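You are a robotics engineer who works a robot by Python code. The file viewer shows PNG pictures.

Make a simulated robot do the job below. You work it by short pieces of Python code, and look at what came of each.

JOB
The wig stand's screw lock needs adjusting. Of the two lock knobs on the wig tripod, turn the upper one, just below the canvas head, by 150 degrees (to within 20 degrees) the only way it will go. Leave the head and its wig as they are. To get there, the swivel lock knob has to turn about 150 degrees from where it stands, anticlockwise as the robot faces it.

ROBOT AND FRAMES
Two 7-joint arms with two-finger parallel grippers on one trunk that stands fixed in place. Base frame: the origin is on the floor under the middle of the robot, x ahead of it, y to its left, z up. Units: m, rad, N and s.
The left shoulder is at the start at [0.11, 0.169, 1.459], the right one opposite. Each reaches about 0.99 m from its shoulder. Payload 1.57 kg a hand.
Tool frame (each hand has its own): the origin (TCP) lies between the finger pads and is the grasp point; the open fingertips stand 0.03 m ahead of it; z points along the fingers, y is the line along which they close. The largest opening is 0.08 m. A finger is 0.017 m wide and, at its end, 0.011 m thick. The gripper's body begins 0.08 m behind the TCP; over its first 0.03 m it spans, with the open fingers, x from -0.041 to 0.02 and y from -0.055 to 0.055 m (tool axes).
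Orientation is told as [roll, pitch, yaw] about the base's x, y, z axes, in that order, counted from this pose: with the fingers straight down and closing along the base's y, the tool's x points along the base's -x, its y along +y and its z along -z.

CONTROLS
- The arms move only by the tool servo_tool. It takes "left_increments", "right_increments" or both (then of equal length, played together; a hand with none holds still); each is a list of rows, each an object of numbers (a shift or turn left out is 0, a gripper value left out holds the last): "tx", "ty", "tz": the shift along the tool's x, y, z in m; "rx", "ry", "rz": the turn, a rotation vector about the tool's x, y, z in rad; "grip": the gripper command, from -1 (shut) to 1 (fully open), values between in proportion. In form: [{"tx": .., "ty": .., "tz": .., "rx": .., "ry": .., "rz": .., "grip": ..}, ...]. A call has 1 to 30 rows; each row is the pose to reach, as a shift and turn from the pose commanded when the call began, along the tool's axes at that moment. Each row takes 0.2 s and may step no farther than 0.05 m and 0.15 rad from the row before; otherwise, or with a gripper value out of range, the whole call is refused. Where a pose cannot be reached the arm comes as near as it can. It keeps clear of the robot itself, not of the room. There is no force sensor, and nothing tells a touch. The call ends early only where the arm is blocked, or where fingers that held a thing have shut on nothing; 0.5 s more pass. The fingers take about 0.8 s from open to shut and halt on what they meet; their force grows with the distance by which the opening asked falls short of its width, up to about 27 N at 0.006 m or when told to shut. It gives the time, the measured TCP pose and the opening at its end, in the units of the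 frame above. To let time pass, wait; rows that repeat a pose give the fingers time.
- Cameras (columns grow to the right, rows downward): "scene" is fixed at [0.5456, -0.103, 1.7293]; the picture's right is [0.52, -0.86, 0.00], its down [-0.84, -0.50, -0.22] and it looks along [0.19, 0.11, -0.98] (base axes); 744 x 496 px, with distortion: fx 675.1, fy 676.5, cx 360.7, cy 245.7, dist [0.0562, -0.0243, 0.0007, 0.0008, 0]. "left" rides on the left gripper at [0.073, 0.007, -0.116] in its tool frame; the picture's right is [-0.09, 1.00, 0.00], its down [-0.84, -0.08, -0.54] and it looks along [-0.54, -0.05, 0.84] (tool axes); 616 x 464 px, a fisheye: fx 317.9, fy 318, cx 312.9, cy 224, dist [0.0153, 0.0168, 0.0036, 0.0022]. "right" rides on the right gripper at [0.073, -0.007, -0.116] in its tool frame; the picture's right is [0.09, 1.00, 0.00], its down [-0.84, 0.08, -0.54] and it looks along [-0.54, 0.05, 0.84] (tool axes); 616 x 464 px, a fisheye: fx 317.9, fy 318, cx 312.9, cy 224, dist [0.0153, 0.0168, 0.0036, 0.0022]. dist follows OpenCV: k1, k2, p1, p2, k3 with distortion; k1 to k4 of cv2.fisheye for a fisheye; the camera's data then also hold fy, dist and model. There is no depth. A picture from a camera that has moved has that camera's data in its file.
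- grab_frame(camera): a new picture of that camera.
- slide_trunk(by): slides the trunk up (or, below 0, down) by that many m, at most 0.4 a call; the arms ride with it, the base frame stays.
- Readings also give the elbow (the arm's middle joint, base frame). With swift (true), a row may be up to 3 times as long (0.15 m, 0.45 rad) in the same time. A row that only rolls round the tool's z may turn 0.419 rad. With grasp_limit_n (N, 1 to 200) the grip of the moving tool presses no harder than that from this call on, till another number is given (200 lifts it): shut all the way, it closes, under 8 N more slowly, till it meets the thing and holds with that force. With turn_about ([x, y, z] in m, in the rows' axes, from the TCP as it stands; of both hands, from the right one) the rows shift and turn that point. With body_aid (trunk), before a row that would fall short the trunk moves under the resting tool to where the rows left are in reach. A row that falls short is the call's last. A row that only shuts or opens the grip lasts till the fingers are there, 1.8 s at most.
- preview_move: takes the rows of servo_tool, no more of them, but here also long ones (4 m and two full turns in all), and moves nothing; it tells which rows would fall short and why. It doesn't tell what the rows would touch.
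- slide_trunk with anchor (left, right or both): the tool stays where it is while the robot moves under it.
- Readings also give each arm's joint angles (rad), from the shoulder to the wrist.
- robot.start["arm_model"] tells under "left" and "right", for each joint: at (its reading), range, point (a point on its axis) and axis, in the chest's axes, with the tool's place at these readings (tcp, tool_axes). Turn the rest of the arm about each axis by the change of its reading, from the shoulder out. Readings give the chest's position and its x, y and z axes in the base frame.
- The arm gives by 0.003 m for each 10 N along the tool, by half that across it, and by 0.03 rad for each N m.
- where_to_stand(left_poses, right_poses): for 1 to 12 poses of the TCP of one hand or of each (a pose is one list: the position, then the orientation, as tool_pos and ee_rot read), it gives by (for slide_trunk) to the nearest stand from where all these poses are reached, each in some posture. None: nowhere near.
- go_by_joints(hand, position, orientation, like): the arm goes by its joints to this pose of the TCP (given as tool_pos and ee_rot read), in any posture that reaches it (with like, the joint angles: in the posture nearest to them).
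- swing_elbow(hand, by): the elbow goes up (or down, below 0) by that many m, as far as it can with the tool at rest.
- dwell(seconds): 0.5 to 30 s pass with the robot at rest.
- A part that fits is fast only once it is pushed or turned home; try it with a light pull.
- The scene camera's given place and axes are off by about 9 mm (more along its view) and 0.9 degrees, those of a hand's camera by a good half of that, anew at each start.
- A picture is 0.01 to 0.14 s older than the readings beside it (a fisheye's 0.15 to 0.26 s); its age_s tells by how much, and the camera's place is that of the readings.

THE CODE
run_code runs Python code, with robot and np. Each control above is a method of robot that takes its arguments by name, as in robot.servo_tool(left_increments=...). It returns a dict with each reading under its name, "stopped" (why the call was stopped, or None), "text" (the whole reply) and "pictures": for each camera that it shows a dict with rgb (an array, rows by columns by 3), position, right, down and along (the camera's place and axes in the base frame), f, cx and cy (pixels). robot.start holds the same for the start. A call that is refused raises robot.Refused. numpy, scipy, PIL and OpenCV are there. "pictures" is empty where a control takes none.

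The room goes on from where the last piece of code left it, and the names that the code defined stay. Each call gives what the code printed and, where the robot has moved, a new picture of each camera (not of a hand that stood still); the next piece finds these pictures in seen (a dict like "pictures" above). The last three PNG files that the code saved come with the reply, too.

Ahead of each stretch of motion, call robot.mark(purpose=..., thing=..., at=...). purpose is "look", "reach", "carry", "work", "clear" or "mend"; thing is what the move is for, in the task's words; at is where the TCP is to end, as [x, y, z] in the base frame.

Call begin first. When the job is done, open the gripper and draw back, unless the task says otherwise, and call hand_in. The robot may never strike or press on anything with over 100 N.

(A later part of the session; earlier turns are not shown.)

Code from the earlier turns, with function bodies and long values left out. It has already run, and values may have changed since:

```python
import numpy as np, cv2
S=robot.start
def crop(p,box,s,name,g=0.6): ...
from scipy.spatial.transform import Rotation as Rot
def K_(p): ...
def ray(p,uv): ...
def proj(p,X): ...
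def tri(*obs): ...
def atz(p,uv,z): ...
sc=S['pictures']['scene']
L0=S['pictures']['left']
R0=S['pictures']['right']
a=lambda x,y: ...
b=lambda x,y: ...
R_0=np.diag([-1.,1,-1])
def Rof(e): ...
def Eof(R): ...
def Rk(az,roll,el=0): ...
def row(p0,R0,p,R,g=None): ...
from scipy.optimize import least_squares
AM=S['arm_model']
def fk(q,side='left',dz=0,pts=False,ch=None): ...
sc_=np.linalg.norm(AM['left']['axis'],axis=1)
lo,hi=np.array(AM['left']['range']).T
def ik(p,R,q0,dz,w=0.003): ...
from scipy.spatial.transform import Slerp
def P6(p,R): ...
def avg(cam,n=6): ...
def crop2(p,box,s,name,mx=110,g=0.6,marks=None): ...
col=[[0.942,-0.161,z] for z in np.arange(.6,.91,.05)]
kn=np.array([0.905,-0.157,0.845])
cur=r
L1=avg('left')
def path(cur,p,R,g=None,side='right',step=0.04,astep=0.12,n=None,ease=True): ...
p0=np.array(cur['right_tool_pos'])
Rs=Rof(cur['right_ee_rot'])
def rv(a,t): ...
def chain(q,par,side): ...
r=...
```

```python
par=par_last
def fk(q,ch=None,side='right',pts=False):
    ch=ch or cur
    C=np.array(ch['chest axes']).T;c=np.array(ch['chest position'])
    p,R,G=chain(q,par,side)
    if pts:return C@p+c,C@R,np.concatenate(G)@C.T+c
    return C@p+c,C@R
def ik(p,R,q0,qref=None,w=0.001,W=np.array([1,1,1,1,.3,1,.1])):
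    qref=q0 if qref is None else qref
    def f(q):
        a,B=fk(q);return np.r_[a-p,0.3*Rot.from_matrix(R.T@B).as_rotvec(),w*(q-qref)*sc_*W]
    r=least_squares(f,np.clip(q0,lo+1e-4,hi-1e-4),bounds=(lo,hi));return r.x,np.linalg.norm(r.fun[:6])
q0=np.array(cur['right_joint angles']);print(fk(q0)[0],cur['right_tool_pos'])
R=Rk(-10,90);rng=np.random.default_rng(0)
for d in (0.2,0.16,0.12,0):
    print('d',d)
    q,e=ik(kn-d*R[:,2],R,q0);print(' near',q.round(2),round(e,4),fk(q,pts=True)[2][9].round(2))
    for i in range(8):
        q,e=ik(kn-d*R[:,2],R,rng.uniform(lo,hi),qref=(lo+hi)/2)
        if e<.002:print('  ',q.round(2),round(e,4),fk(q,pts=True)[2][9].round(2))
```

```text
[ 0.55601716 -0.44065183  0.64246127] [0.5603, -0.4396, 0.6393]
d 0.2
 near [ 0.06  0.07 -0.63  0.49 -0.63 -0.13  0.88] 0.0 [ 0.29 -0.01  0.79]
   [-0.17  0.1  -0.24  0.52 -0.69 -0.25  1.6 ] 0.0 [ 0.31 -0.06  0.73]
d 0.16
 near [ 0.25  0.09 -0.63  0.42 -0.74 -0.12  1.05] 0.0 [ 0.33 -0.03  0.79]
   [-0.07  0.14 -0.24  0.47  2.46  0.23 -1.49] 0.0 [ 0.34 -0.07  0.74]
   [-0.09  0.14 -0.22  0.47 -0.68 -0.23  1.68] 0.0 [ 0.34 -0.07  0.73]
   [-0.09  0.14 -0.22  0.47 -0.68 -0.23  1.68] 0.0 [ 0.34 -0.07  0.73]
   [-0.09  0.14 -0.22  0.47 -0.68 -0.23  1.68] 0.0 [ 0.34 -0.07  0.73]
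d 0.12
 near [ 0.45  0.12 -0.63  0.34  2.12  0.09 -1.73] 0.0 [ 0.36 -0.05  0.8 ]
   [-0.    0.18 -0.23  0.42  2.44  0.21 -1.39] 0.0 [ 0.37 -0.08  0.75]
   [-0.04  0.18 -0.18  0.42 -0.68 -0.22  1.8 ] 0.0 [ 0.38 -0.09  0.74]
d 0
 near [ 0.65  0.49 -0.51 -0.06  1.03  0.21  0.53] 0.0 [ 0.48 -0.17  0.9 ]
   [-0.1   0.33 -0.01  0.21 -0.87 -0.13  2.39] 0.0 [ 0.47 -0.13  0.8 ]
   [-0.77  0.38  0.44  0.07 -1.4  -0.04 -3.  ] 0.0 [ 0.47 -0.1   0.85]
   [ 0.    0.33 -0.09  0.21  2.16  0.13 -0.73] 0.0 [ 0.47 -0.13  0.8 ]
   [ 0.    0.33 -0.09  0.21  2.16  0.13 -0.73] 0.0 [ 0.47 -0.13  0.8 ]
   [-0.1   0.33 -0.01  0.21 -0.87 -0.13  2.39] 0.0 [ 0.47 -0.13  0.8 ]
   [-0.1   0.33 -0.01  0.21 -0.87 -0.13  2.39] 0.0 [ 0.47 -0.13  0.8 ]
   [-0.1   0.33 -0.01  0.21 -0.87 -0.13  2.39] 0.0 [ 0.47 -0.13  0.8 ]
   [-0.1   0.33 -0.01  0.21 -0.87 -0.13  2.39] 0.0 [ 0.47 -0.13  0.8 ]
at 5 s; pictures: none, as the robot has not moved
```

```python
R=Rk(-10,90);pe=kn-0.16*R[:,2]
qe,e=ik(pe,R,np.array([0.1,0.12,-0.45,0.45,-0.7,-0.18,1.35]));print(qe.round(2),e)
for s in np.linspace(0,1,11):
    q=q0+(qe-q0)*s;p,B,G=fk(q,pts=True);print(round(s,1),p.round(3),B[:,2].round(2),G[9].round(2))
# optimise a joint path whose TCP runs near the straight line
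N=12;pa=fk(q0)[0];qs=np.clip(q0,lo+1e-3,hi-1e-3)
def fo(x):
    Q=np.vstack([qs,x.reshape(N-1,7),qe]);F=[fk(q) for q in Q]
    P=np.array([f[0] for f in F]);dR=np.array([Rot.from_matrix(F[i][1].T@F[i+1][1]).as_rotvec() for i in range(N)])
    return np.r_[np.diff(P,axis=0).ravel()*10,dR.ravel()*1.2,(np.diff(Q,axis=0)*sc_).ravel()]
x0=np.array([qs+(qe-qs)*s for s in np.linspace(0,1,N+1)[1:-1]]).ravel()
r=least_squares(fo,x0,bounds=(np.tile(lo,N-1),np.tile(hi,N-1)),max_nfev=25)
Q=np.vstack([qs,r.x.reshape(N-1,7),qe])
for q in Q:
    p,B,G=fk(q,pts=True);print(q.round(2),p.round(3),B[:,2].round(2),G[9].round(2))
```

```text
[ 0.08  0.12 -0.45  0.45 -0.75 -0.17  1.37] 2.343540121870099e-07
0.0 [ 0.556 -0.441  0.642] [-0.01  0.   -1.  ] [ 0.4  -0.39  0.99]
0.1 [ 0.665 -0.359  0.666] [ 0.23  0.04 -0.97] [ 0.42 -0.35  0.98]
0.2 [ 0.75  -0.271  0.707] [ 0.45  0.12 -0.88] [ 0.45 -0.31  0.96]
0.3 [ 0.809 -0.192  0.758] [ 0.63  0.21 -0.75] [ 0.46 -0.27  0.94]
0.4 [ 0.845 -0.13   0.81 ] [ 0.77  0.27 -0.58] [ 0.47 -0.23  0.92]
0.5 [ 0.862 -0.091  0.853] [ 0.86  0.29 -0.42] [ 0.46 -0.19  0.9 ]
0.6 [ 0.865 -0.073  0.88 ] [ 0.93  0.26 -0.27] [ 0.45 -0.15  0.87]
0.7 [ 0.854 -0.072  0.889] [ 0.97  0.18 -0.16] [ 0.44 -0.12  0.84]
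0.8 [ 0.831 -0.084  0.882] [ 0.99  0.07 -0.08] [ 0.41 -0.08  0.82]
0.9 [ 0.795 -0.104  0.864] [ 1.   -0.05 -0.04] [ 0.37 -0.06  0.79]
1.0 [ 0.747 -0.129  0.845] [ 0.98 -0.17 -0.  ] [ 0.33 -0.04  0.76]
[ 1.41  0.64 -0.63 -0.13  0.41 -0.4  -0.31] [ 0.555 -0.436  0.635] [-0.    0.04 -1.  ] [ 0.4  -0.39  0.98]
[ 1.42  0.59 -0.61 -0.07  0.33 -0.44 -0.15] [ 0.588 -0.412  0.648] [ 0.07  0.11 -0.99] [ 0.39 -0.4   0.97]
[ 1.42  0.54 -0.6  -0.02  0.24 -0.47 -0.  ] [ 0.62  -0.387  0.661] [ 0.16  0.17 -0.97] [ 0.39 -0.4   0.95]
[ 1.4   0.48 -0.6   0.04  0.14 -0.49  0.13] [ 0.651 -0.363  0.675] [ 0.25  0.22 -0.94] [ 0.4  -0.39  0.93]
[ 1.35  0.42 -0.59  0.1   0.04 -0.51  0.26] [ 0.681 -0.338  0.69 ] [ 0.35  0.26 -0.9 ] [ 0.4  -0.37  0.9 ]
[ 1.27  0.36 -0.59  0.16 -0.07 -0.52  0.37] [ 0.71  -0.313  0.706] [ 0.46  0.28 -0.85] [ 0.41 -0.34  0.88]
[ 1.15  0.3  -0.59  0.22 -0.19 -0.52  0.48] [ 0.735 -0.288  0.722] [ 0.57  0.27 -0.78] [ 0.41 -0.3   0.86]
[ 1.    0.25 -0.59  0.28 -0.31 -0.5   0.57] [ 0.757 -0.262  0.74 ] [ 0.68  0.24 -0.69] [ 0.42 -0.25  0.85]
[ 0.82  0.21 -0.59  0.34 -0.42 -0.46  0.67] [ 0.771 -0.235  0.758] [ 0.79  0.16 -0.59] [ 0.41 -0.19  0.83]
[ 0.61  0.18 -0.57  0.39 -0.51 -0.4   0.8 ] [ 0.777 -0.209  0.778] [ 0.88  0.06 -0.47] [ 0.4  -0.14  0.82]
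[ 0.4   0.16 -0.54  0.42 -0.59 -0.32  0.96] [ 0.774 -0.182  0.799] [ 0.94 -0.05 -0.33] [ 0.38 -0.09  0.8 ]
[ 0.22  0.14 -0.5   0.44 -0.66 -0.24  1.15] [ 0.763 -0.155  0.822] [ 0.98 -0.13 -0.17] [ 0.36 -0.06  0.78]
[ 0.08  0.12 -0.45  0.45 -0.75 -0.17  1.37] [ 0.747 -0.129  0.845] [ 0.98 -0.17 -0.  ] [ 0.33 -0.04  0.76]
at 5 s; pictures: none, as the robot has not moved
```

```python
for u in [(490,265),(525,277),(560,268),(600,245),(650,200)]: print(u,[atz(sc,u,z) for z in (.65,.8,.95)])
pe=kn-0.19*R[:,2]
qe,e=ik(pe,R,np.array([0.1,0.08,-0.55,0.47,-0.7,-0.15,1.1]));print(qe.round(2),e)
def fo(x):
    Q=np.vstack([qs,x.reshape(N-1,7),qe]);F=[fk(q) for q in Q]
    P=np.array([f[0] for f in F]);dR=np.array([Rot.from_matrix(F[i][1].T@F[i+1][1]).as_rotvec() for i in range(N)])
    return np.r_[np.diff(P,axis=0).ravel()*15,dR.ravel()*1.5,(np.diff(Q,axis=0)*sc_).ravel(),60*np.maximum(0,P[:,0]-0.718)]
x0=Q[1:-1].ravel()
r=least_squares(fo,x0,bounds=(np.tile(lo,N-1),np.tile(hi,N-1)),max_nfev=30)
Q=np.vstack([qs,r.x.reshape(N-1,7),qe])
for q in Q:
    p,B,G=fk(q,pts=True);print(q.round(2),p.round(3),B[:,2].round(2),G[9].round(2))
from scipy.interpolate import CubicSpline
cs=CubicSpline(np.linspace(0,1,N+1),Q)
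n=24;v=np.ones(n);v[0]=v[-1]=.4;v[1]=v[-2]=.8;ss=np.cumsum(v)/v.sum()
rows=[]
for s in ss:
    p,B=fk(cs(s));rows.append(row(p0,Rs,p+(p0-pa)*(1-s),B))
def chk(rows):
    P=np.array([[0,0,0]]+[[x.get(k,0) for k in('tx','ty','tz')] for x in rows]);Rr=Rot.from_rotvec([[0,0,0]]+[[x.get(k,0) for k in('rx','ry','rz')] for x in rows])
    return np.linalg.norm(np.diff(P,axis=0),axis=1).max(),(Rr[:-1].inv()*Rr[1:]).magnitude().max()
print(chk(rows))
print(robot.preview_move(right_increments=rows+[row(p0,Rs,kn,R),row(p0,Rs,kn,Rk(-10,15)),row(p0,Rs,kn,Rk(-10,-60))])['text'])
```

```text
(490, 265) [array([ 0.834 , -0.1746,  0.65  ]), array([ 0.7939, -0.1646,  0.8   ]), array([ 0.7538, -0.1547,  0.95  ])]
(525, 277) [array([ 0.8457, -0.2322,  0.65  ]), array([ 0.804 , -0.2142,  0.8   ]), array([ 0.7623, -0.1963,  0.95  ])]
(560, 268) [array([ 0.8878, -0.2734,  0.65  ]), array([ 0.8402, -0.2497,  0.8   ]), array([ 0.7927, -0.226 ,  0.95  ])]
(600, 245) [array([ 0.9549, -0.3111,  0.65  ]), array([ 0.898 , -0.2822,  0.8   ]), array([ 0.8411, -0.2533,  0.95  ])]
(650, 200) [array([ 1.0648, -0.3465,  0.65  ]), array([ 0.9926, -0.3127,  0.8   ]), array([ 0.9205, -0.2789,  0.95  ])]
[ 0.06  0.09 -0.56  0.48 -0.69 -0.15  1.07] 4.675011470415053e-07
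[ 1.41  0.64 -0.63 -0.13  0.41 -0.4  -0.31] [ 0.555 -0.436  0.635] [-0.    0.04 -1.  ] [ 0.4  -0.39  0.98]
[ 1.45  0.58 -0.61 -0.06  0.31 -0.46 -0.17] [ 0.579 -0.412  0.65 ] [ 0.05  0.14 -0.99] [ 0.39 -0.4   0.97]
[ 1.46  0.51 -0.61  0.01  0.21 -0.51 -0.04] [ 0.602 -0.387  0.665] [ 0.12  0.23 -0.97] [ 0.38 -0.41  0.94]
[ 1.44  0.43 -0.6   0.08  0.1  -0.56  0.07] [ 0.625 -0.362  0.68 ] [ 0.2   0.3  -0.93] [ 0.38 -0.39  0.91]
[ 1.39  0.36 -0.6   0.16 -0.01 -0.6   0.16] [ 0.647 -0.338  0.696] [ 0.3   0.36 -0.88] [ 0.39 -0.37  0.89]
[ 1.29  0.29 -0.61  0.23 -0.13 -0.62  0.23] [ 0.667 -0.312  0.712] [ 0.41  0.39 -0.82] [ 0.39 -0.33  0.87]
[ 1.15  0.23 -0.61  0.31 -0.25 -0.63  0.29] [ 0.686 -0.287  0.729] [ 0.54  0.39 -0.75] [ 0.4  -0.28  0.85]
[ 0.96  0.19 -0.62  0.39 -0.35 -0.6   0.34] [ 0.701 -0.26   0.745] [ 0.67  0.35 -0.65] [ 0.4  -0.23  0.84]
[ 0.73  0.15 -0.63  0.45 -0.42 -0.55  0.41] [ 0.712 -0.233  0.763] [ 0.79  0.27 -0.55] [ 0.38 -0.17  0.83]
[ 0.5   0.12 -0.63  0.5  -0.48 -0.47  0.5 ] [ 0.718 -0.206  0.782] [ 0.89  0.15 -0.43] [ 0.37 -0.11  0.82]
[ 0.28  0.11 -0.62  0.52 -0.53 -0.37  0.64] [ 0.718 -0.179  0.802] [ 0.95  0.01 -0.31] [ 0.34 -0.06  0.81]
[ 0.13  0.09 -0.59  0.51 -0.6  -0.25  0.84] [ 0.718 -0.151  0.823] [ 0.98 -0.1  -0.17] [ 0.32 -0.03  0.8 ]
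[ 0.06  0.09 -0.56  0.48 -0.69 -0.15  1.07] [ 0.718 -0.124  0.845] [ 0.98 -0.17  0.  ] [ 0.3  -0.01  0.78]
(np.float64(0.019768601932996392), np.float64(0.12045083640532818))
every row is in reach
at 5 s; pictures: scene
```

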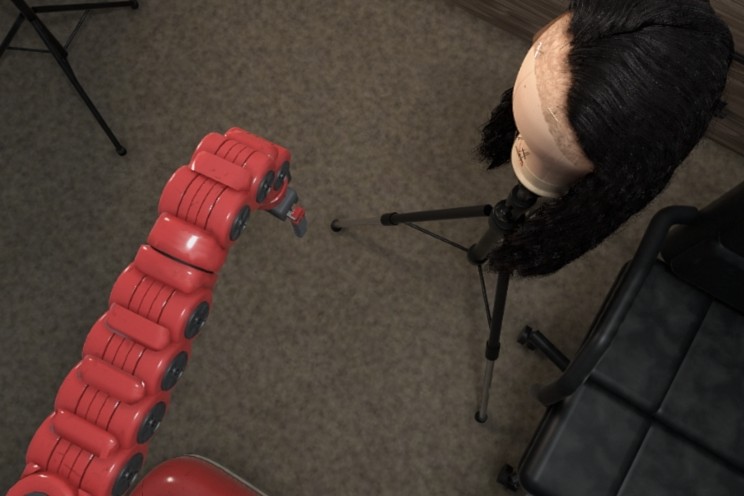

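```python
robot.mark(purpose='reach',thing='upper lock knob (swivel lock knob) of the wig tripod',at=[float(x) for x in pe])
cur=robot.servo_tool(right_increments=rows);print(cur['text'])
R2=avg('right');print(proj(R2,kn))
u=proj(R2,kn)[0].astype(int)
crop2(R2,(u[0]-90,max(0,u[1]-60),u[0]+90,u[1]+60),6,'a.png',mx=120)
```

```text
t: 11.3
left_tool_pos: [0.7194, 0.157, 0.7377]
left_ee_rot: [0.0, 0.002, -0.001]
left_gripper_width: 0.0802
left_joint angles: [-0.372, 0.574, 0.237, 0.014, -0.07, -0.586, -0.112]
left_elbow: [0.5257, 0.1339, 1.0015]
right_tool_pos: [0.7176, -0.1242, 0.8446]
right_ee_rot: [1.568, -0.002, -1.741]
right_gripper_width: 0.0798
right_joint angles: [-0.002, 0.093, -0.511, 0.497, -0.702, -0.173, 1.152]
right_elbow: [0.3027, -0.0158, 0.7675]
right joints allow a turn about the tool's z of: [2.094, -5.76]
trunk travel left (down, up): [-0.423, 0.467]
chest position: [0.0034, -0.0004, 1.023]
chest axes: [[1.0, 0.0, -0.0031], [0.0, 1.0, -0.0002], [0.0031, 0.0002, 1.0]]
right noise 1.2095242550967436
[[312.42072077 117.05632036]]
at 11 s; pictures: scene, right, a.png
```

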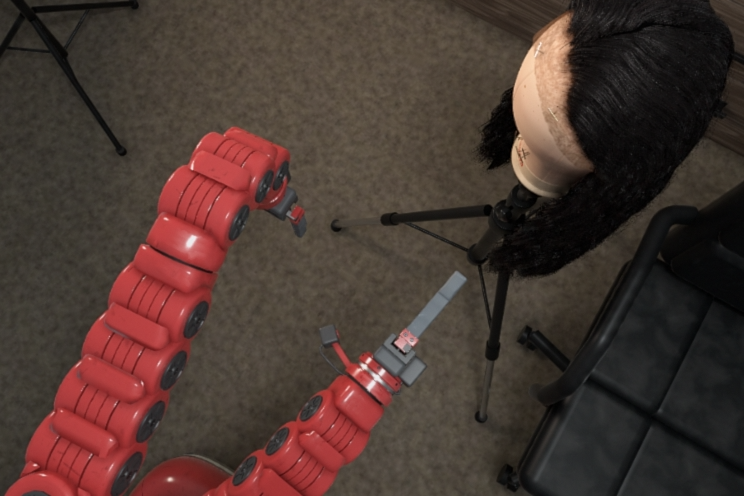

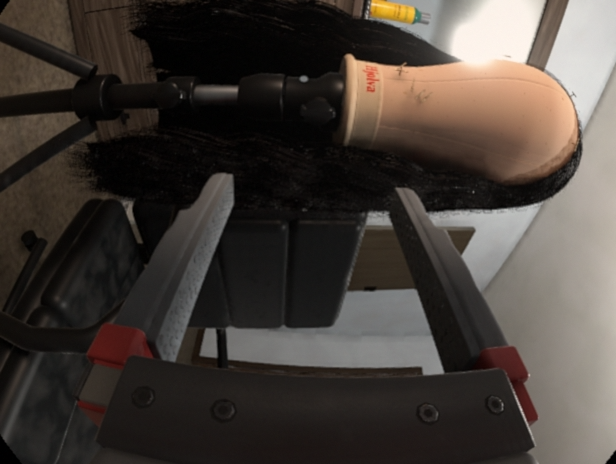

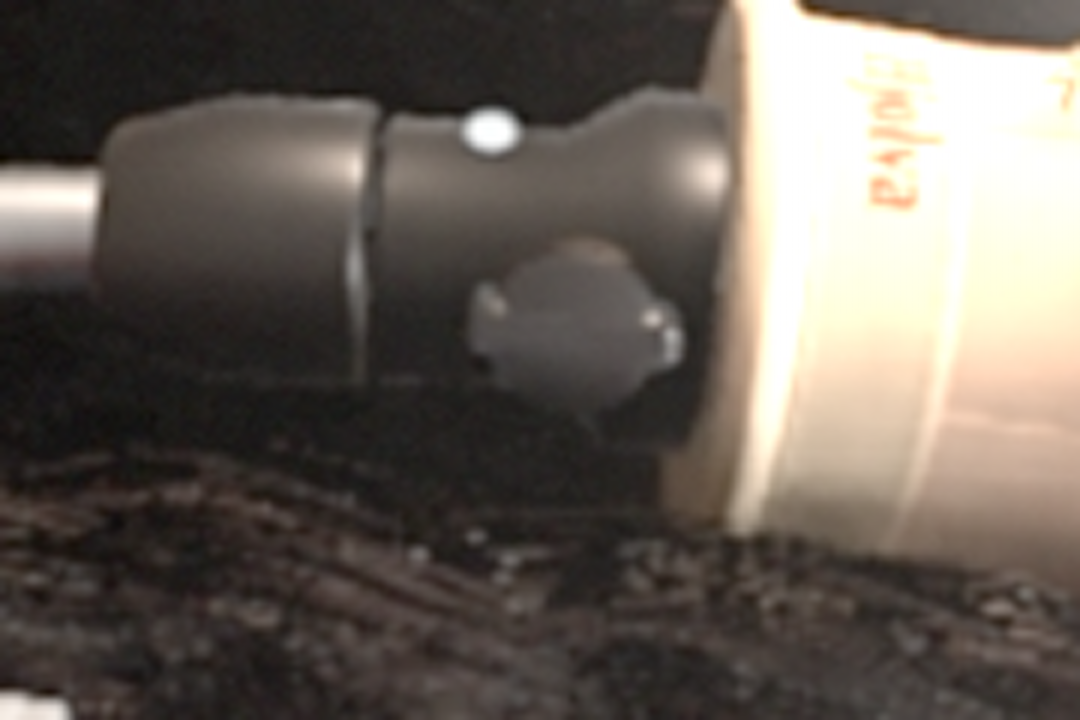

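```python
R2=avg('right',16)
crop2(R2,(280,65,360,145),12,'a.png',mx=70,g=.7)
crop2(R2,(140,55,220,135),12,'b.png',mx=70,g=.7)
crop2(R2,(310,40,420,160),8,'c.png',mx=255,g=.6)
print({k:R2[k] for k in('position','right','down','along')})
print(tri((R2,(318,111)),(L0,(128.6,256))))
print(tri((R2,(170,95)),(L0,(166,212)),(L1,(72,363)),(sc,(502.5,213))))
```

```text
right noise 5.389262131317162
{'position': array([ 0.6167, -0.0325,  0.839 ]), 'right': array([0.0184, 0.0943, 0.9953]), 'down': array([-0.6766, -0.7318,  0.0818]), 'along': array([ 0.7362, -0.675 ,  0.0504])}
(array([ 0.9069, -0.1532,  0.851 ]), [0.0025, 0.0025])
(array([ 0.9092, -0.1458,  0.7019]), [0.0046, 0.0058, 0.0017, 0.0061])
at 11 s; pictures: a.png, b.png, c.png
```

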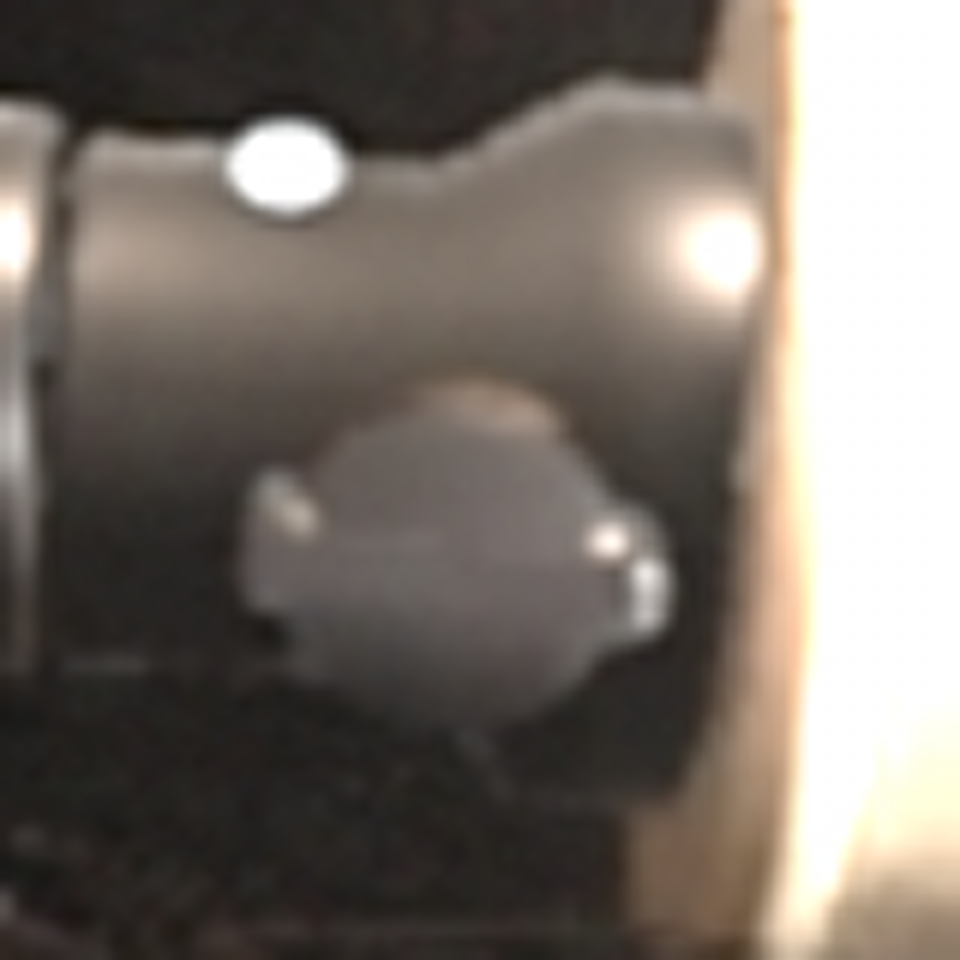

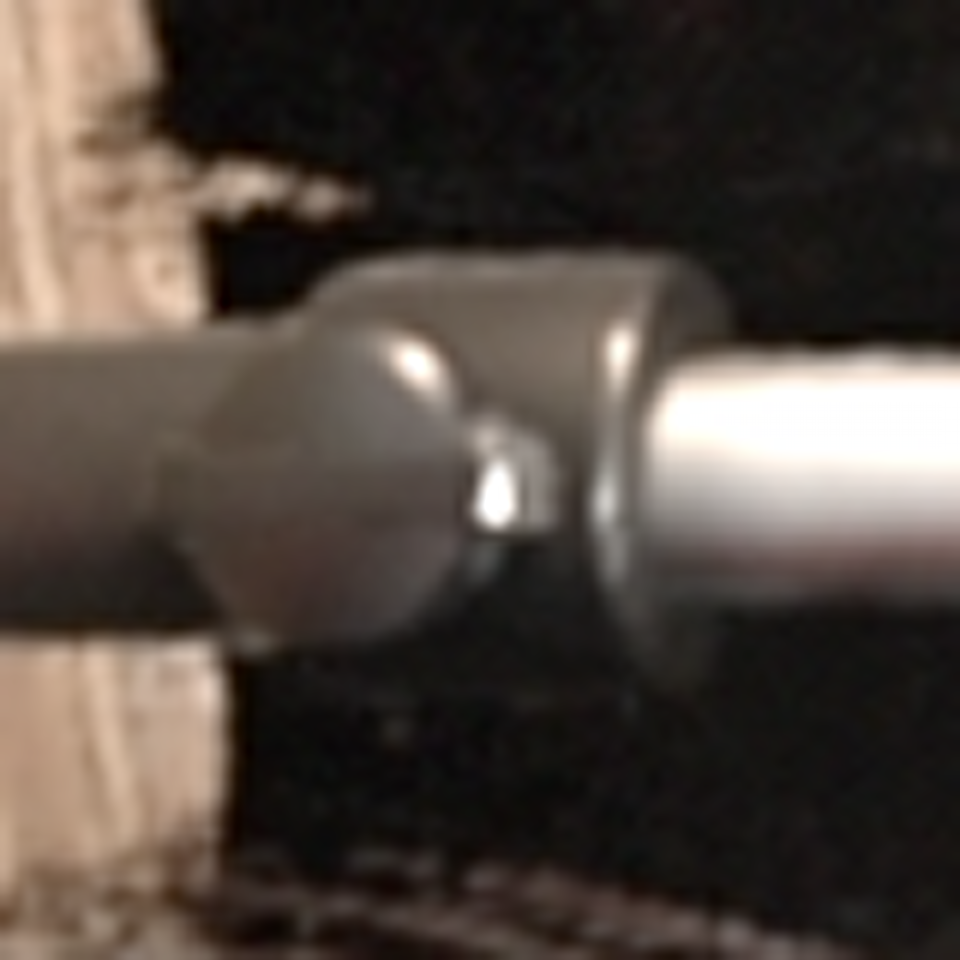

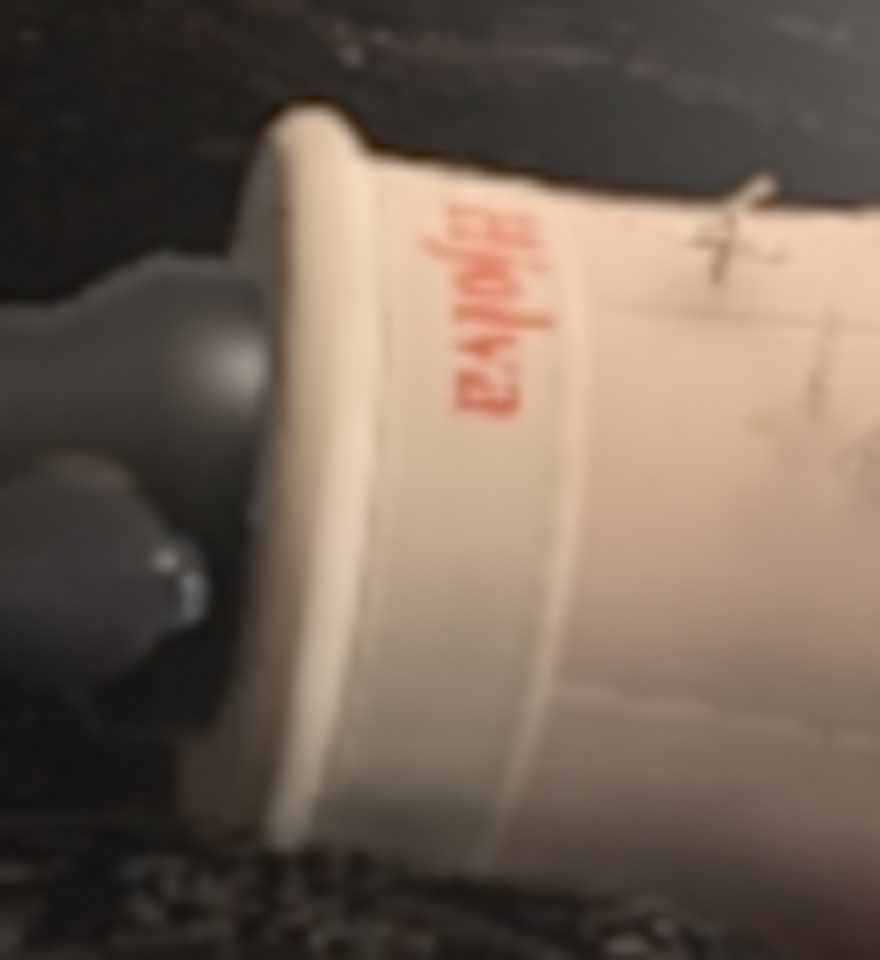

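```python
C2=cur
def tool(c,side='right'): return np.array(c[side+'_tool_pos']),Rof(c[side+'_ee_rot'])
p2,B2=tool(C2)
fp=[p2+B2@np.array([x,y,z]) for x in(-.0085,.0085) for y in(-.04,.04,-.051,.051) for z in (0.03,0.0)]
crop2(R2,(175,160,255,250),11,'a.png',mx=130,g=.7,marks=fp)
crop2(R2,(375,170,455,260),11,'b.png',mx=130,g=.7,marks=fp)
sc2=avg('scene');crop2(sc2,(370,255,480,390),7,'c.png',mx=200,g=.7,marks=fp)
for r0 in (0,180):
    k=np.array([.89,-.151,.851]);Rr=Rk(-8,r0)
    print(r0,robot.preview_move(right_increments=[row(p2,B2,k-.09*Rr[:,2],Rr),row(p2,B2,k,Rr),row(p2,B2,k,Rk(-8,r0-75)),row(p2,B2,k,Rk(-8,r0-150)),row(p2,B2,k-.12*Rr[:,2],Rk(-8,r0-150))])['text'])
```

```text
scene noise 1.082248501324201
0 right hand would fall short: row 4, 5 (row 4: joint 7 at its end (1 is at the shoulder); short by 0.001 m and 1.222 rad; another posture of the arm reaches the last pose; with body_aid the robot looks for a place from which the rows are in reach)
180 right hand would fall short: row 2, 3 (row 2: joint 7 at its end (1 is at the shoulder); short by 0.082 m and 0.0 rad; another posture of the arm reaches the last pose; with body_aid the robot looks for a place from which the rows are in reach)
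at 11 s; pictures: scene, a.png, b.png, c.png
```

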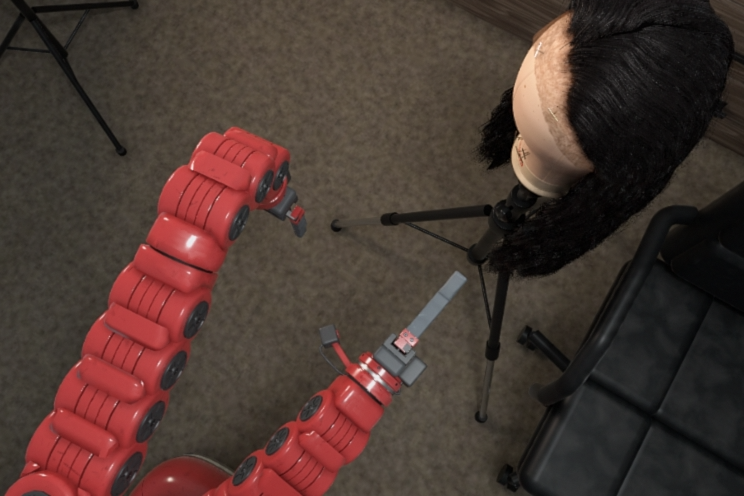

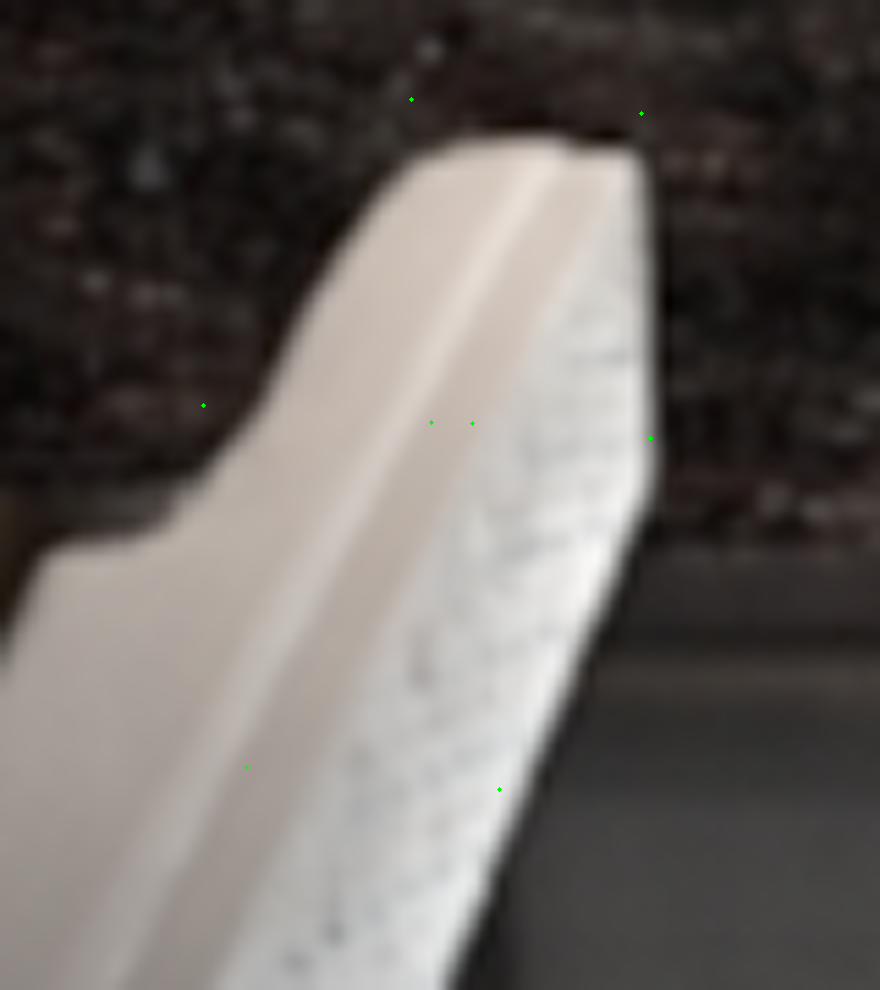

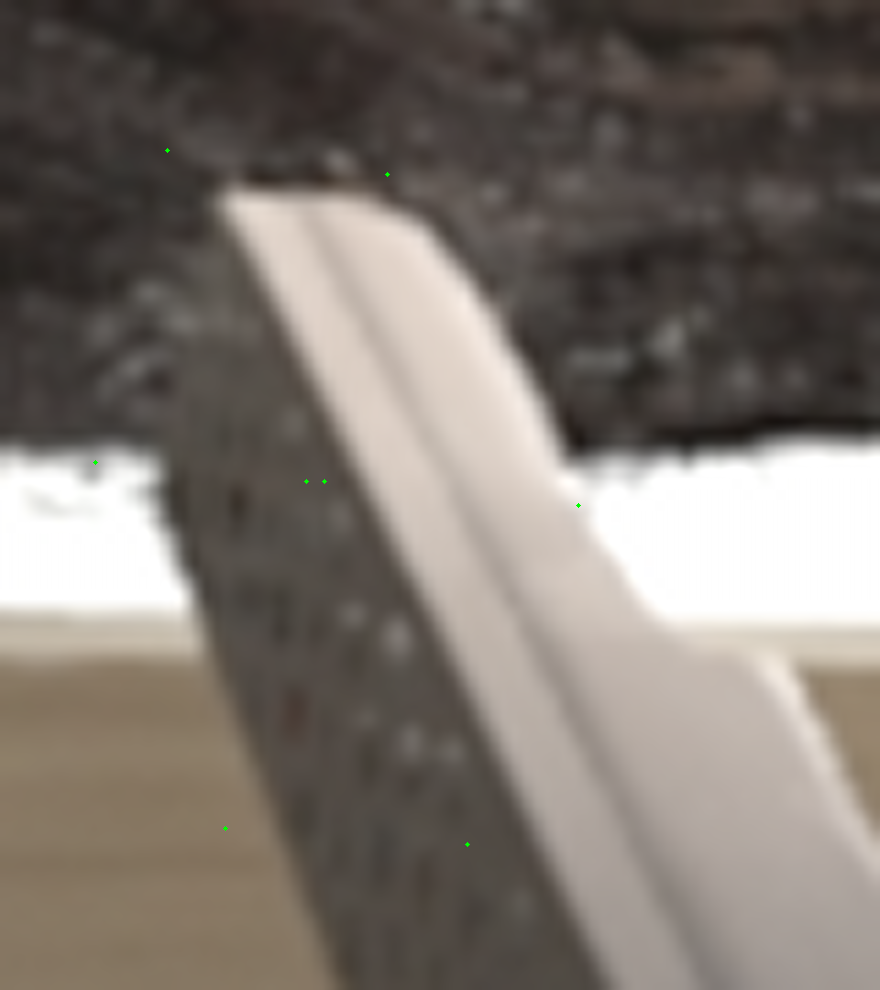

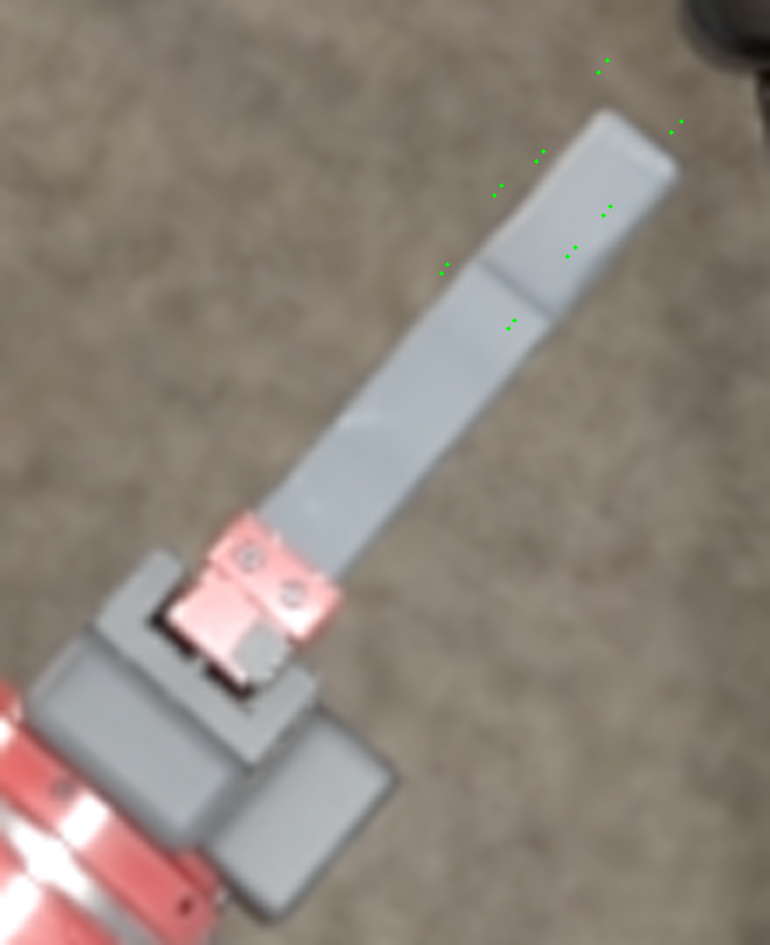

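```python
import os;print(os.listdir('.'))
k=np.array([.89,-.151,.851])
q2=np.array(C2['right_joint angles'])
for dz in (0.05,0,-0.05,-0.1,-0.15):
    cur=dict(C2);cur['chest position']=list(np.array(C2['chest position'])+[0,0,dz])
    q=q2.copy();Rr=Rk(-8,90)
    for d in np.linspace(.17,0,8):
        q,e=ik(k-d*Rr[:,2],Rr,q,W=1/sc_)
    print(dz,q.round(2),round(e,4),fk(q,pts=True)[2][9].round(2))
cur=C2
def seq(c,wps,step=.02,astep=.12):
    p,B=tool(c);pp,BB=p,B;rows=[]
    for pn,Bn in wps:
        n=max(1,int(np.ceil(max(np.linalg.norm(pn-pp)/step,Rot.from_matrix(BB.T@Bn).magnitude()/astep))))
        sl=Slerp([0,1],Rot.from_matrix([BB,Bn]))
        rows+=[row(p,B,pp+(pn-pp)*s,sl(s).as_matrix()) for s in np.linspace(0,1,n+1)[1:]];pp,BB=pn,Bn
    return rows
for r0 in (180,170,160,150,0):
    Rr=Rk(-8,r0)
    rows=seq(C2,[(k-.09*Rr[:,2],Rr),(k,Rr)]);n=len(rows)
    rows+=[row(p2,B2,k,Rk(-8,r0-a_)) for a_ in (25,50,75,100,125,150)]
    print(r0,n,robot.preview_move(right_increments=rows)['text'])
```

```text
['now.json', '.link', '.new', 'a.png', '.mark', 'c.png', '.shown', 'printed.txt', 'pics', 'b.png']
0.05 [ 0.05  0.29 -0.11  0.22 -1.09 -0.1   2.49] 0.0 [ 0.45 -0.13  0.82]
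0 [ 0.17  0.3  -0.22  0.24 -0.91 -0.13  2.16] 0.0 [ 0.46 -0.13  0.8 ]
-0.05 [ 0.23  0.32 -0.27  0.25 -0.81 -0.17  2.  ] 0.0 [ 0.46 -0.13  0.78]
-0.1 [ 0.26  0.35 -0.3   0.26 -0.75 -0.2   1.91] 0.0 [ 0.47 -0.13  0.76]
-0.15 [ 0.26  0.38 -0.31  0.26 -0.7  -0.24  1.88] 0.0 [ 0.48 -0.13  0.74]
180 19 right hand would fall short: row 15, 16, 17, 18, 19, 20, 21 (row 15: joint 7 at its end (1 is at the shoulder); short by 0.01 m and 0.0 rad; another posture of the arm reaches the last pose; with body_aid the robot looks for a place from which the rows are in reach)
170 17 right hand would fall short: row 14, 15, 16, 17, 18 (row 14: joint 7 at its end (1 is at the shoulder); short by 0.012 m and 0.0 rad; another posture of the arm reaches the last pose; with body_aid the robot looks for a place from which the rows are in reach)
160 16 right hand would fall short: row 14, 15, 16, 17 (row 14: joint 7 at its end (1 is at the shoulder); short by 0.01 m and 0.0 rad; another posture of the arm reaches the last pose; with body_aid the robot looks for a place from which the rows are in reach)
150 14 right hand would fall short: row 13, 14 (row 13: joint 7 at its end (1 is at the shoulder); short by 0.006 m and 0.0 rad; another posture of the arm reaches the last pose; with body_aid the robot looks for a place from which the rows are in reach)
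0 19 right hand would fall short: row 23, 24, 25 (row 23: joint 7 at its end (1 is at the shoulder); short by 0.003 m and 2.059 rad; another posture of the arm reaches the last pose; with body_aid the robot looks for a place from which the rows are in reach)
at 11 s; pictures: scene
```

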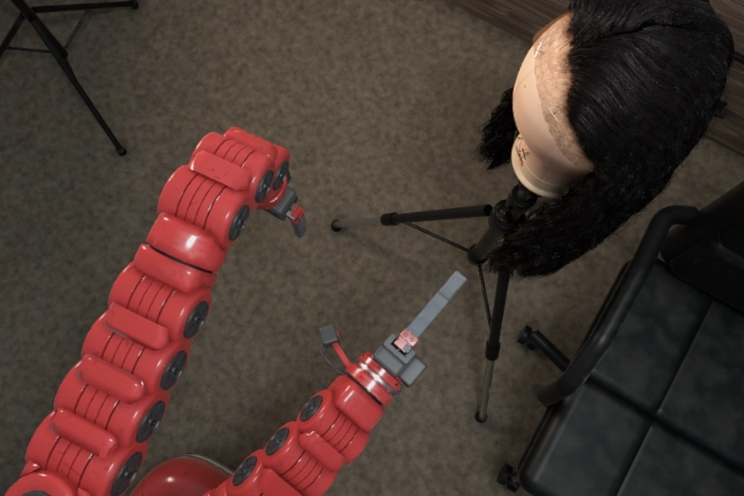

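```python
print(os.listdir('pics')[:12])
def unwrap(rows):
    prev=np.zeros(3)
    for x in rows:
        r=np.array([x['rx'],x['ry'],x['rz']]);m=np.linalg.norm(r)
        if m>1e-6:
            r2=r*(1-2*np.pi/m)
            if np.linalg.norm(r2-prev)<np.linalg.norm(r-prev):r=r2
        x['rx'],x['ry'],x['rz']=map(float,r);prev=r
    return rows
print(robot.preview_move(right_increments=unwrap(rows))['text'])
print('hair tip',tri((R2,(80,160)),(L0,(158,165)),(sc,(492,264)),(L1,(66,270))))
from matplotlib.path import Path
```

```text
['136_right.png', '001_scene.png', '088_left.png', '151_right.png', '100_scene.json', '001_right.png', '112_right.json', '098_scene.json', '100_left.png', '132_right.json', '080_scene.png', '083_scene.json']
every row is in reach
hair tip (array([ 0.8479, -0.1827,  0.6097]), [0.004, 0.0058, 0.0034, 0.0065])
Traceback (most recent call last):
  File "code18", line 14, in <module>
    from matplotlib.path import Path
ModuleNotFoundError: No module named 'matplotlib'
at 11 s; pictures: scene
```

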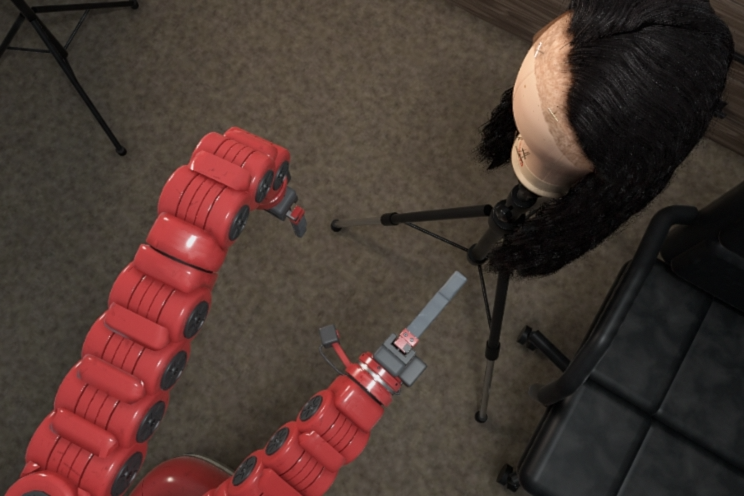

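```python
def inpoly(p,poly,X):
    m=np.zeros(p['rgb'].shape[:2],np.uint8);cv2.fillPoly(m,[np.array(poly,np.int32)],1)
    u=proj(p,X).round().astype(int);ok=(u[:,0]>=0)&(u[:,0]<m.shape[1])&(u[:,1]>=0)&(u[:,1]<m.shape[0])
    o=np.ones(len(X),bool);o[ok]=m[u[ok,1],u[ok,0]]>0;return o
X=np.stack(np.meshgrid(np.arange(.7,1,.005),np.arange(-.35,-.05,.005),np.arange(.6,1.0,.01),indexing='ij'),-1).reshape(-1,3)
h=inpoly(sc,[(487,265),(505,235),(540,205),(565,195),(595,165),(600,60),(730,60),(715,115),(680,165),(650,202),(600,245),(560,270),(525,279)],X)
h&=inpoly(R2,[(72,150),(130,135),(200,135),(300,135),(350,145),(420,160),(500,185),(560,180),(520,203),(430,212),(300,210),(200,205),(120,198),(80,185)],X)
h&=inpoly(L0,[(160,163),(155,185),(140,205),(148,235),(130,262),(105,265),(90,295),(30,345),(0,380),(10,335),(50,285),(70,250),(100,210),(130,180)],X)
Hh=X[h]
for z in np.arange(.62,1,.04):
    s=Hh[abs(Hh[:,2]-z)<.004]
    if len(s):print(round(z,2),'min x',s[s[:,0].argmin()].round(3),'max y',s[s[:,1].argmax()].round(3))
def corr(p,c):
    M=np.stack([p['right'],p['down'],p['along']],1);U,_,V=np.linalg.svd(M);M=U@V
    M2=M@Rot.from_rotvec(c[3:]).as_matrix();o=dict(p)
    o['position']=np.array(p['position'])+M@c[:3];o['right'],o['down'],o['along']=M2.T;return o
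px=lambda x,y,s,x0,y0:(x/s+x0-.5,y/s+y0-.5)
pts={'f1':[('s',sc,(336,226)),('l',L0,(322,107)),('r',R0,(460,175)),('l',L1,(326,134))],
 'f2':[('s',sc,(481,417)),('l',L0,(170,71)),('r',R0,(331,97)),('l',L1,(122,87))],
 'bolt':[('l',L0,(149.5,265.9)),('r',R2,(303.3,78.3))],
 'a':[('r',R2,px(490,400,8,310,40)),('l',L0,px(248,890,6,90,130)),('s',sc,px(488,205,6,440,130))],
 'lk':[('r',R2,px(335,490,12,140,55)),('l',L0,px(620,240,11,110,190)),('l',L1,px(362,510,5,0,260)),('s',sc,px(240,575,13,485,170))],
 'uk':[('r',R2,px(455,555,12,280,65)),('l',L0,px(205,725,11,110,190))],
 'leg1':[('r',R2,(94,71)),('s',sc,px(288,480,6,440,130)),('l',L0,px(640,400,6,90,130))],
 'leg2':[('r',R2,(93,124)),('l',L0,px(495,365,6,90,130)),('l',L1,px(473,210,5,0,260))],
 'lc':[('s',sc,px(225,745,6,440,130)),('l',L0,px(757,145,6,90,130)),('l',L1,(177,210))]}
tips=[((.0085,-.04,.03),px(642,150,11,175,160)),((-.0085,-.04,.03),px(657,485,11,175,160)),((.0085,.04,.03),px(215,186,11,375,170)),((-.0085,.04,.03),px(155,500,11,375,170))]
known=[('r',R2,p2+B2@np.array(x),u) for x,u in tips]
known+=[('s',sc,p2+B2@np.array(x),u) for x,u in [((.0085,.046,.03),px(605,105,7,370,255)),((-.0085,.046,.03),px(682,168,7,370,255))]]
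pl,Bl=tool(S,'left');known+=[('l',L0,pl+Bl@np.array(x),u) for x,u in [((.0085,-.04,.03),px(818,342,6,90,130)),((-.0085,-.04,.03),px(862,500,6,90,130)),((.0085,.04,.03),(388,172)),((-.0085,.04,.03),(387,200))]]
names=list(pts)
def ba(x):
    C={'s':x[:6],'l':x[6:12],'r':x[12:18]};o=[x[:3]/.007,x[3:6]/.01,x[6:9]/.004,x[9:12]/.006,x[12:15]/.004,x[15:18]/.006]
    for i,nm in enumerate(names):
        for c,p,u in pts[nm]:o.append(proj(corr(p,C[c]),x[18+3*i:21+3*i])[0]-u)
    for c,p,Xk,u in known:o.append(proj(corr(p,C[c]),Xk)[0]-u)
    return np.concatenate(o)
r=least_squares(ba,np.r_[np.zeros(18),np.concatenate([tri(*[(p,u) for c,p,u in pts[nm]])[0] for nm in names])],loss='soft_l1')
print(r.x[:18].reshape(3,6).round(4),np.abs(r.fun).max(),r.fun.std());xb=r.x
for i,nm in enumerate(names):print(nm,r.x[18+3*i:21+3*i].round(4))
```

```text
0.62 min x [ 0.845 -0.19   0.62 ] max y [ 0.845 -0.18   0.62 ]
0.66 min x [ 0.835 -0.18   0.66 ] max y [ 0.835 -0.17   0.66 ]
0.7 min x [ 0.83  -0.185  0.7  ] max y [ 0.83 -0.17  0.7 ]
0.74 min x [ 0.82  -0.175  0.74 ] max y [ 0.82  -0.165  0.74 ]
0.78 min x [ 0.82 -0.17  0.78] max y [ 0.82  -0.165  0.78 ]
0.82 min x [ 0.815 -0.16   0.82 ] max y [ 0.815 -0.16   0.82 ]
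0.86 min x [ 0.815 -0.16   0.86 ] max y [ 0.815 -0.16   0.86 ]
0.9 min x [ 0.82 -0.16  0.9 ] max y [ 0.82 -0.16  0.9 ]
0.94 min x [ 0.825 -0.165  0.94 ] max y [ 0.825 -0.165  0.94 ]
0.98 min x [ 0.835 -0.17   0.98 ] max y [ 0.835 -0.17   0.98 ]
[[-0.0036 -0.0007  0.0054  0.0071  0.0043 -0.0038]
 [ 0.0003 -0.0032  0.0056 -0.0023  0.0083 -0.0008]
 [-0.0008 -0.0024  0.004  -0.0013 -0.0031 -0.0051]] 1.9527630616913996 0.5770589064594885
f1 [ 0.9064  0.185  -0.0113]
f2 [ 0.6764 -0.3755  0.0042]
bolt [ 0.9422 -0.1303  0.8301]
a [ 0.9125 -0.1239  0.8942]
lk [ 0.9145 -0.1448  0.6932]
uk [ 0.9061 -0.15    0.8468]
leg1 [ 0.9451 -0.1226  0.5845]
leg2 [ 0.9253 -0.182   0.5795]
lc [ 0.9533 -0.1597  0.2732]
at 11 s; pictures: none, as the robot has not moved
```

```python
kn=np.array([0.905,-0.150,0.847]);R=Rk(-9,0);pe=kn-0.115*R[:,2]
rows=path(cur,pe,R,g=0.1);print(len(rows),chk(rows))
robot.mark(purpose='reach',thing='upper lock knob (swivel lock knob) of the wig tripod',at=[float(x) for x in pe])
cur=robot.servo_tool(right_increments=rows);print(cur['text']);C3=cur
R3=avg('right',12);u=proj(corr(R3,xb[12:18]),kn)[0].astype(int);print(u)
crop2(R3,(u[0]-80,max(0,u[1]-80),u[0]+80,u[1]+80),6,'a.png',mx=120)
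```

```text
16 (np.float64(0.005157406121847463), np.float64(0.1089485983909544))
t: 14.9
left_tool_pos: [0.7195, 0.1568, 0.7377]
left_ee_rot: [0.001, 0.002, -0.001]
left_gripper_width: 0.0802
left_joint angles: [-0.374, 0.574, 0.239, 0.014, -0.072, -0.586, -0.112]
left_elbow: [0.5257, 0.1339, 1.0015]
right_tool_pos: [0.7914, -0.1307, 0.8477]
right_ee_rot: [2.406, -1.568, -2.571]
right_gripper_width: 0.0439
right_joint angles: [-0.236, 0.18, 0.044, 0.431, -0.51, -0.264, 0.456]
right_elbow: [0.3858, -0.1206, 0.7394]
right joints allow a turn about the tool's z of: [3.142, -4.189]
trunk travel left (down, up): [-0.423, 0.467]
chest position: [0.0037, -0.0006, 1.023]
chest axes: [[1.0, 0.0, -0.0033], [0.0, 1.0, 0.0], [0.0033, 0.0, 1.0]]
right noise 7.1802717182268685
[316 138]
at 15 s; pictures: scene, right, a.png
```

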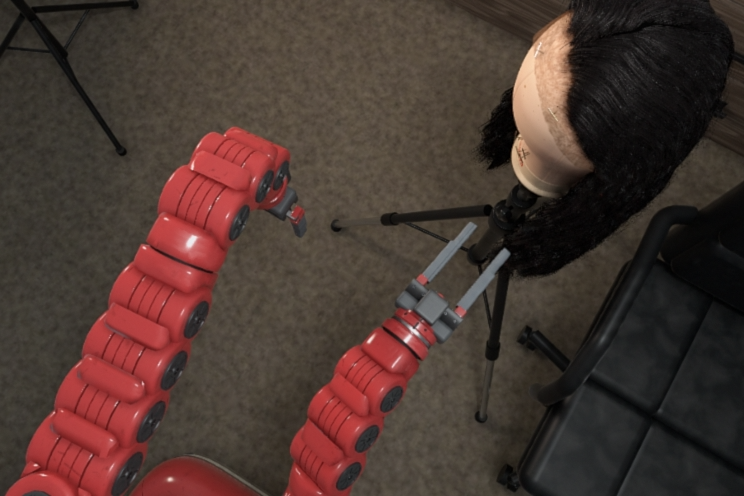

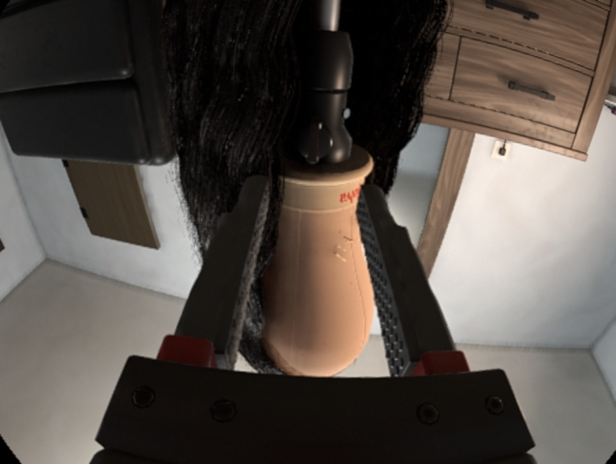

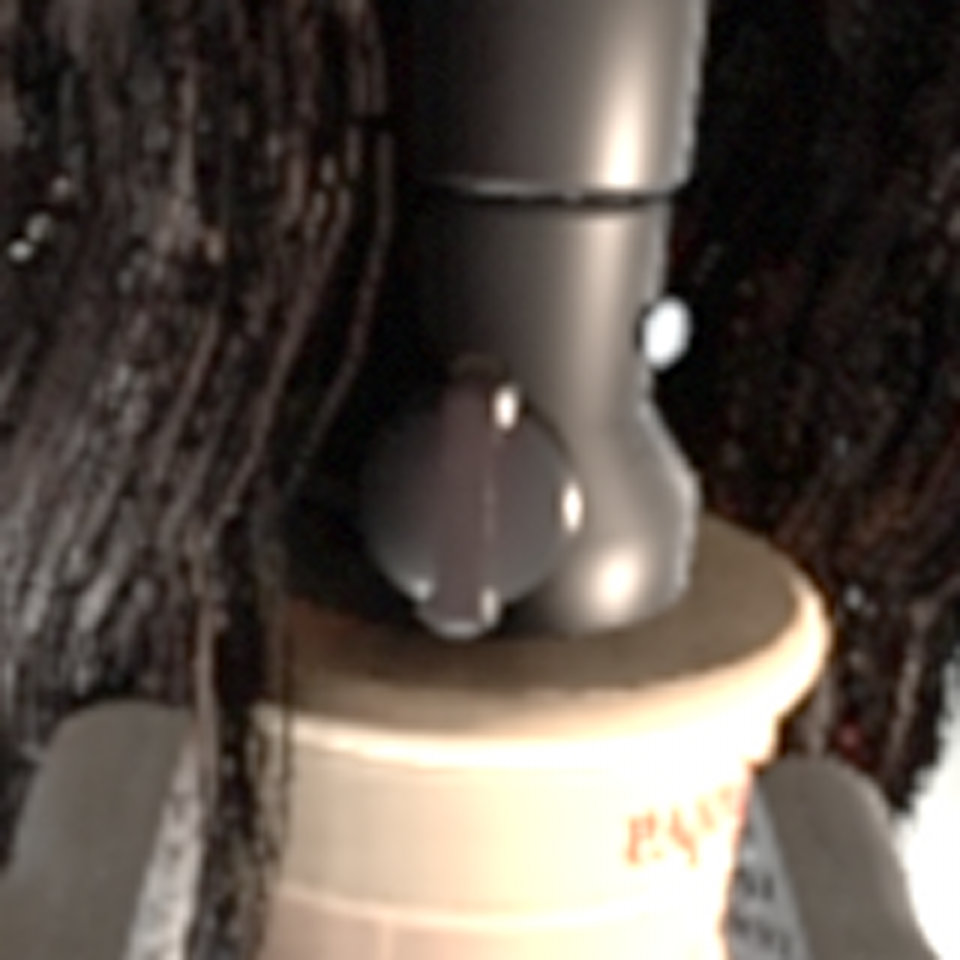

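```python
R3=avg('right',24)
crop2(R3,(280,85,370,185),10,'a.png',mx=60,g=.55)
crop2(R3,(285,0,375,100),10,'b.png',mx=60,g=.55)
crop2(R2,(185,60,355,140),6,'c.png',mx=60,g=.55)
```

```text
right noise 1.7040151379951112
at 15 s; pictures: a.png, b.png, c.png
```

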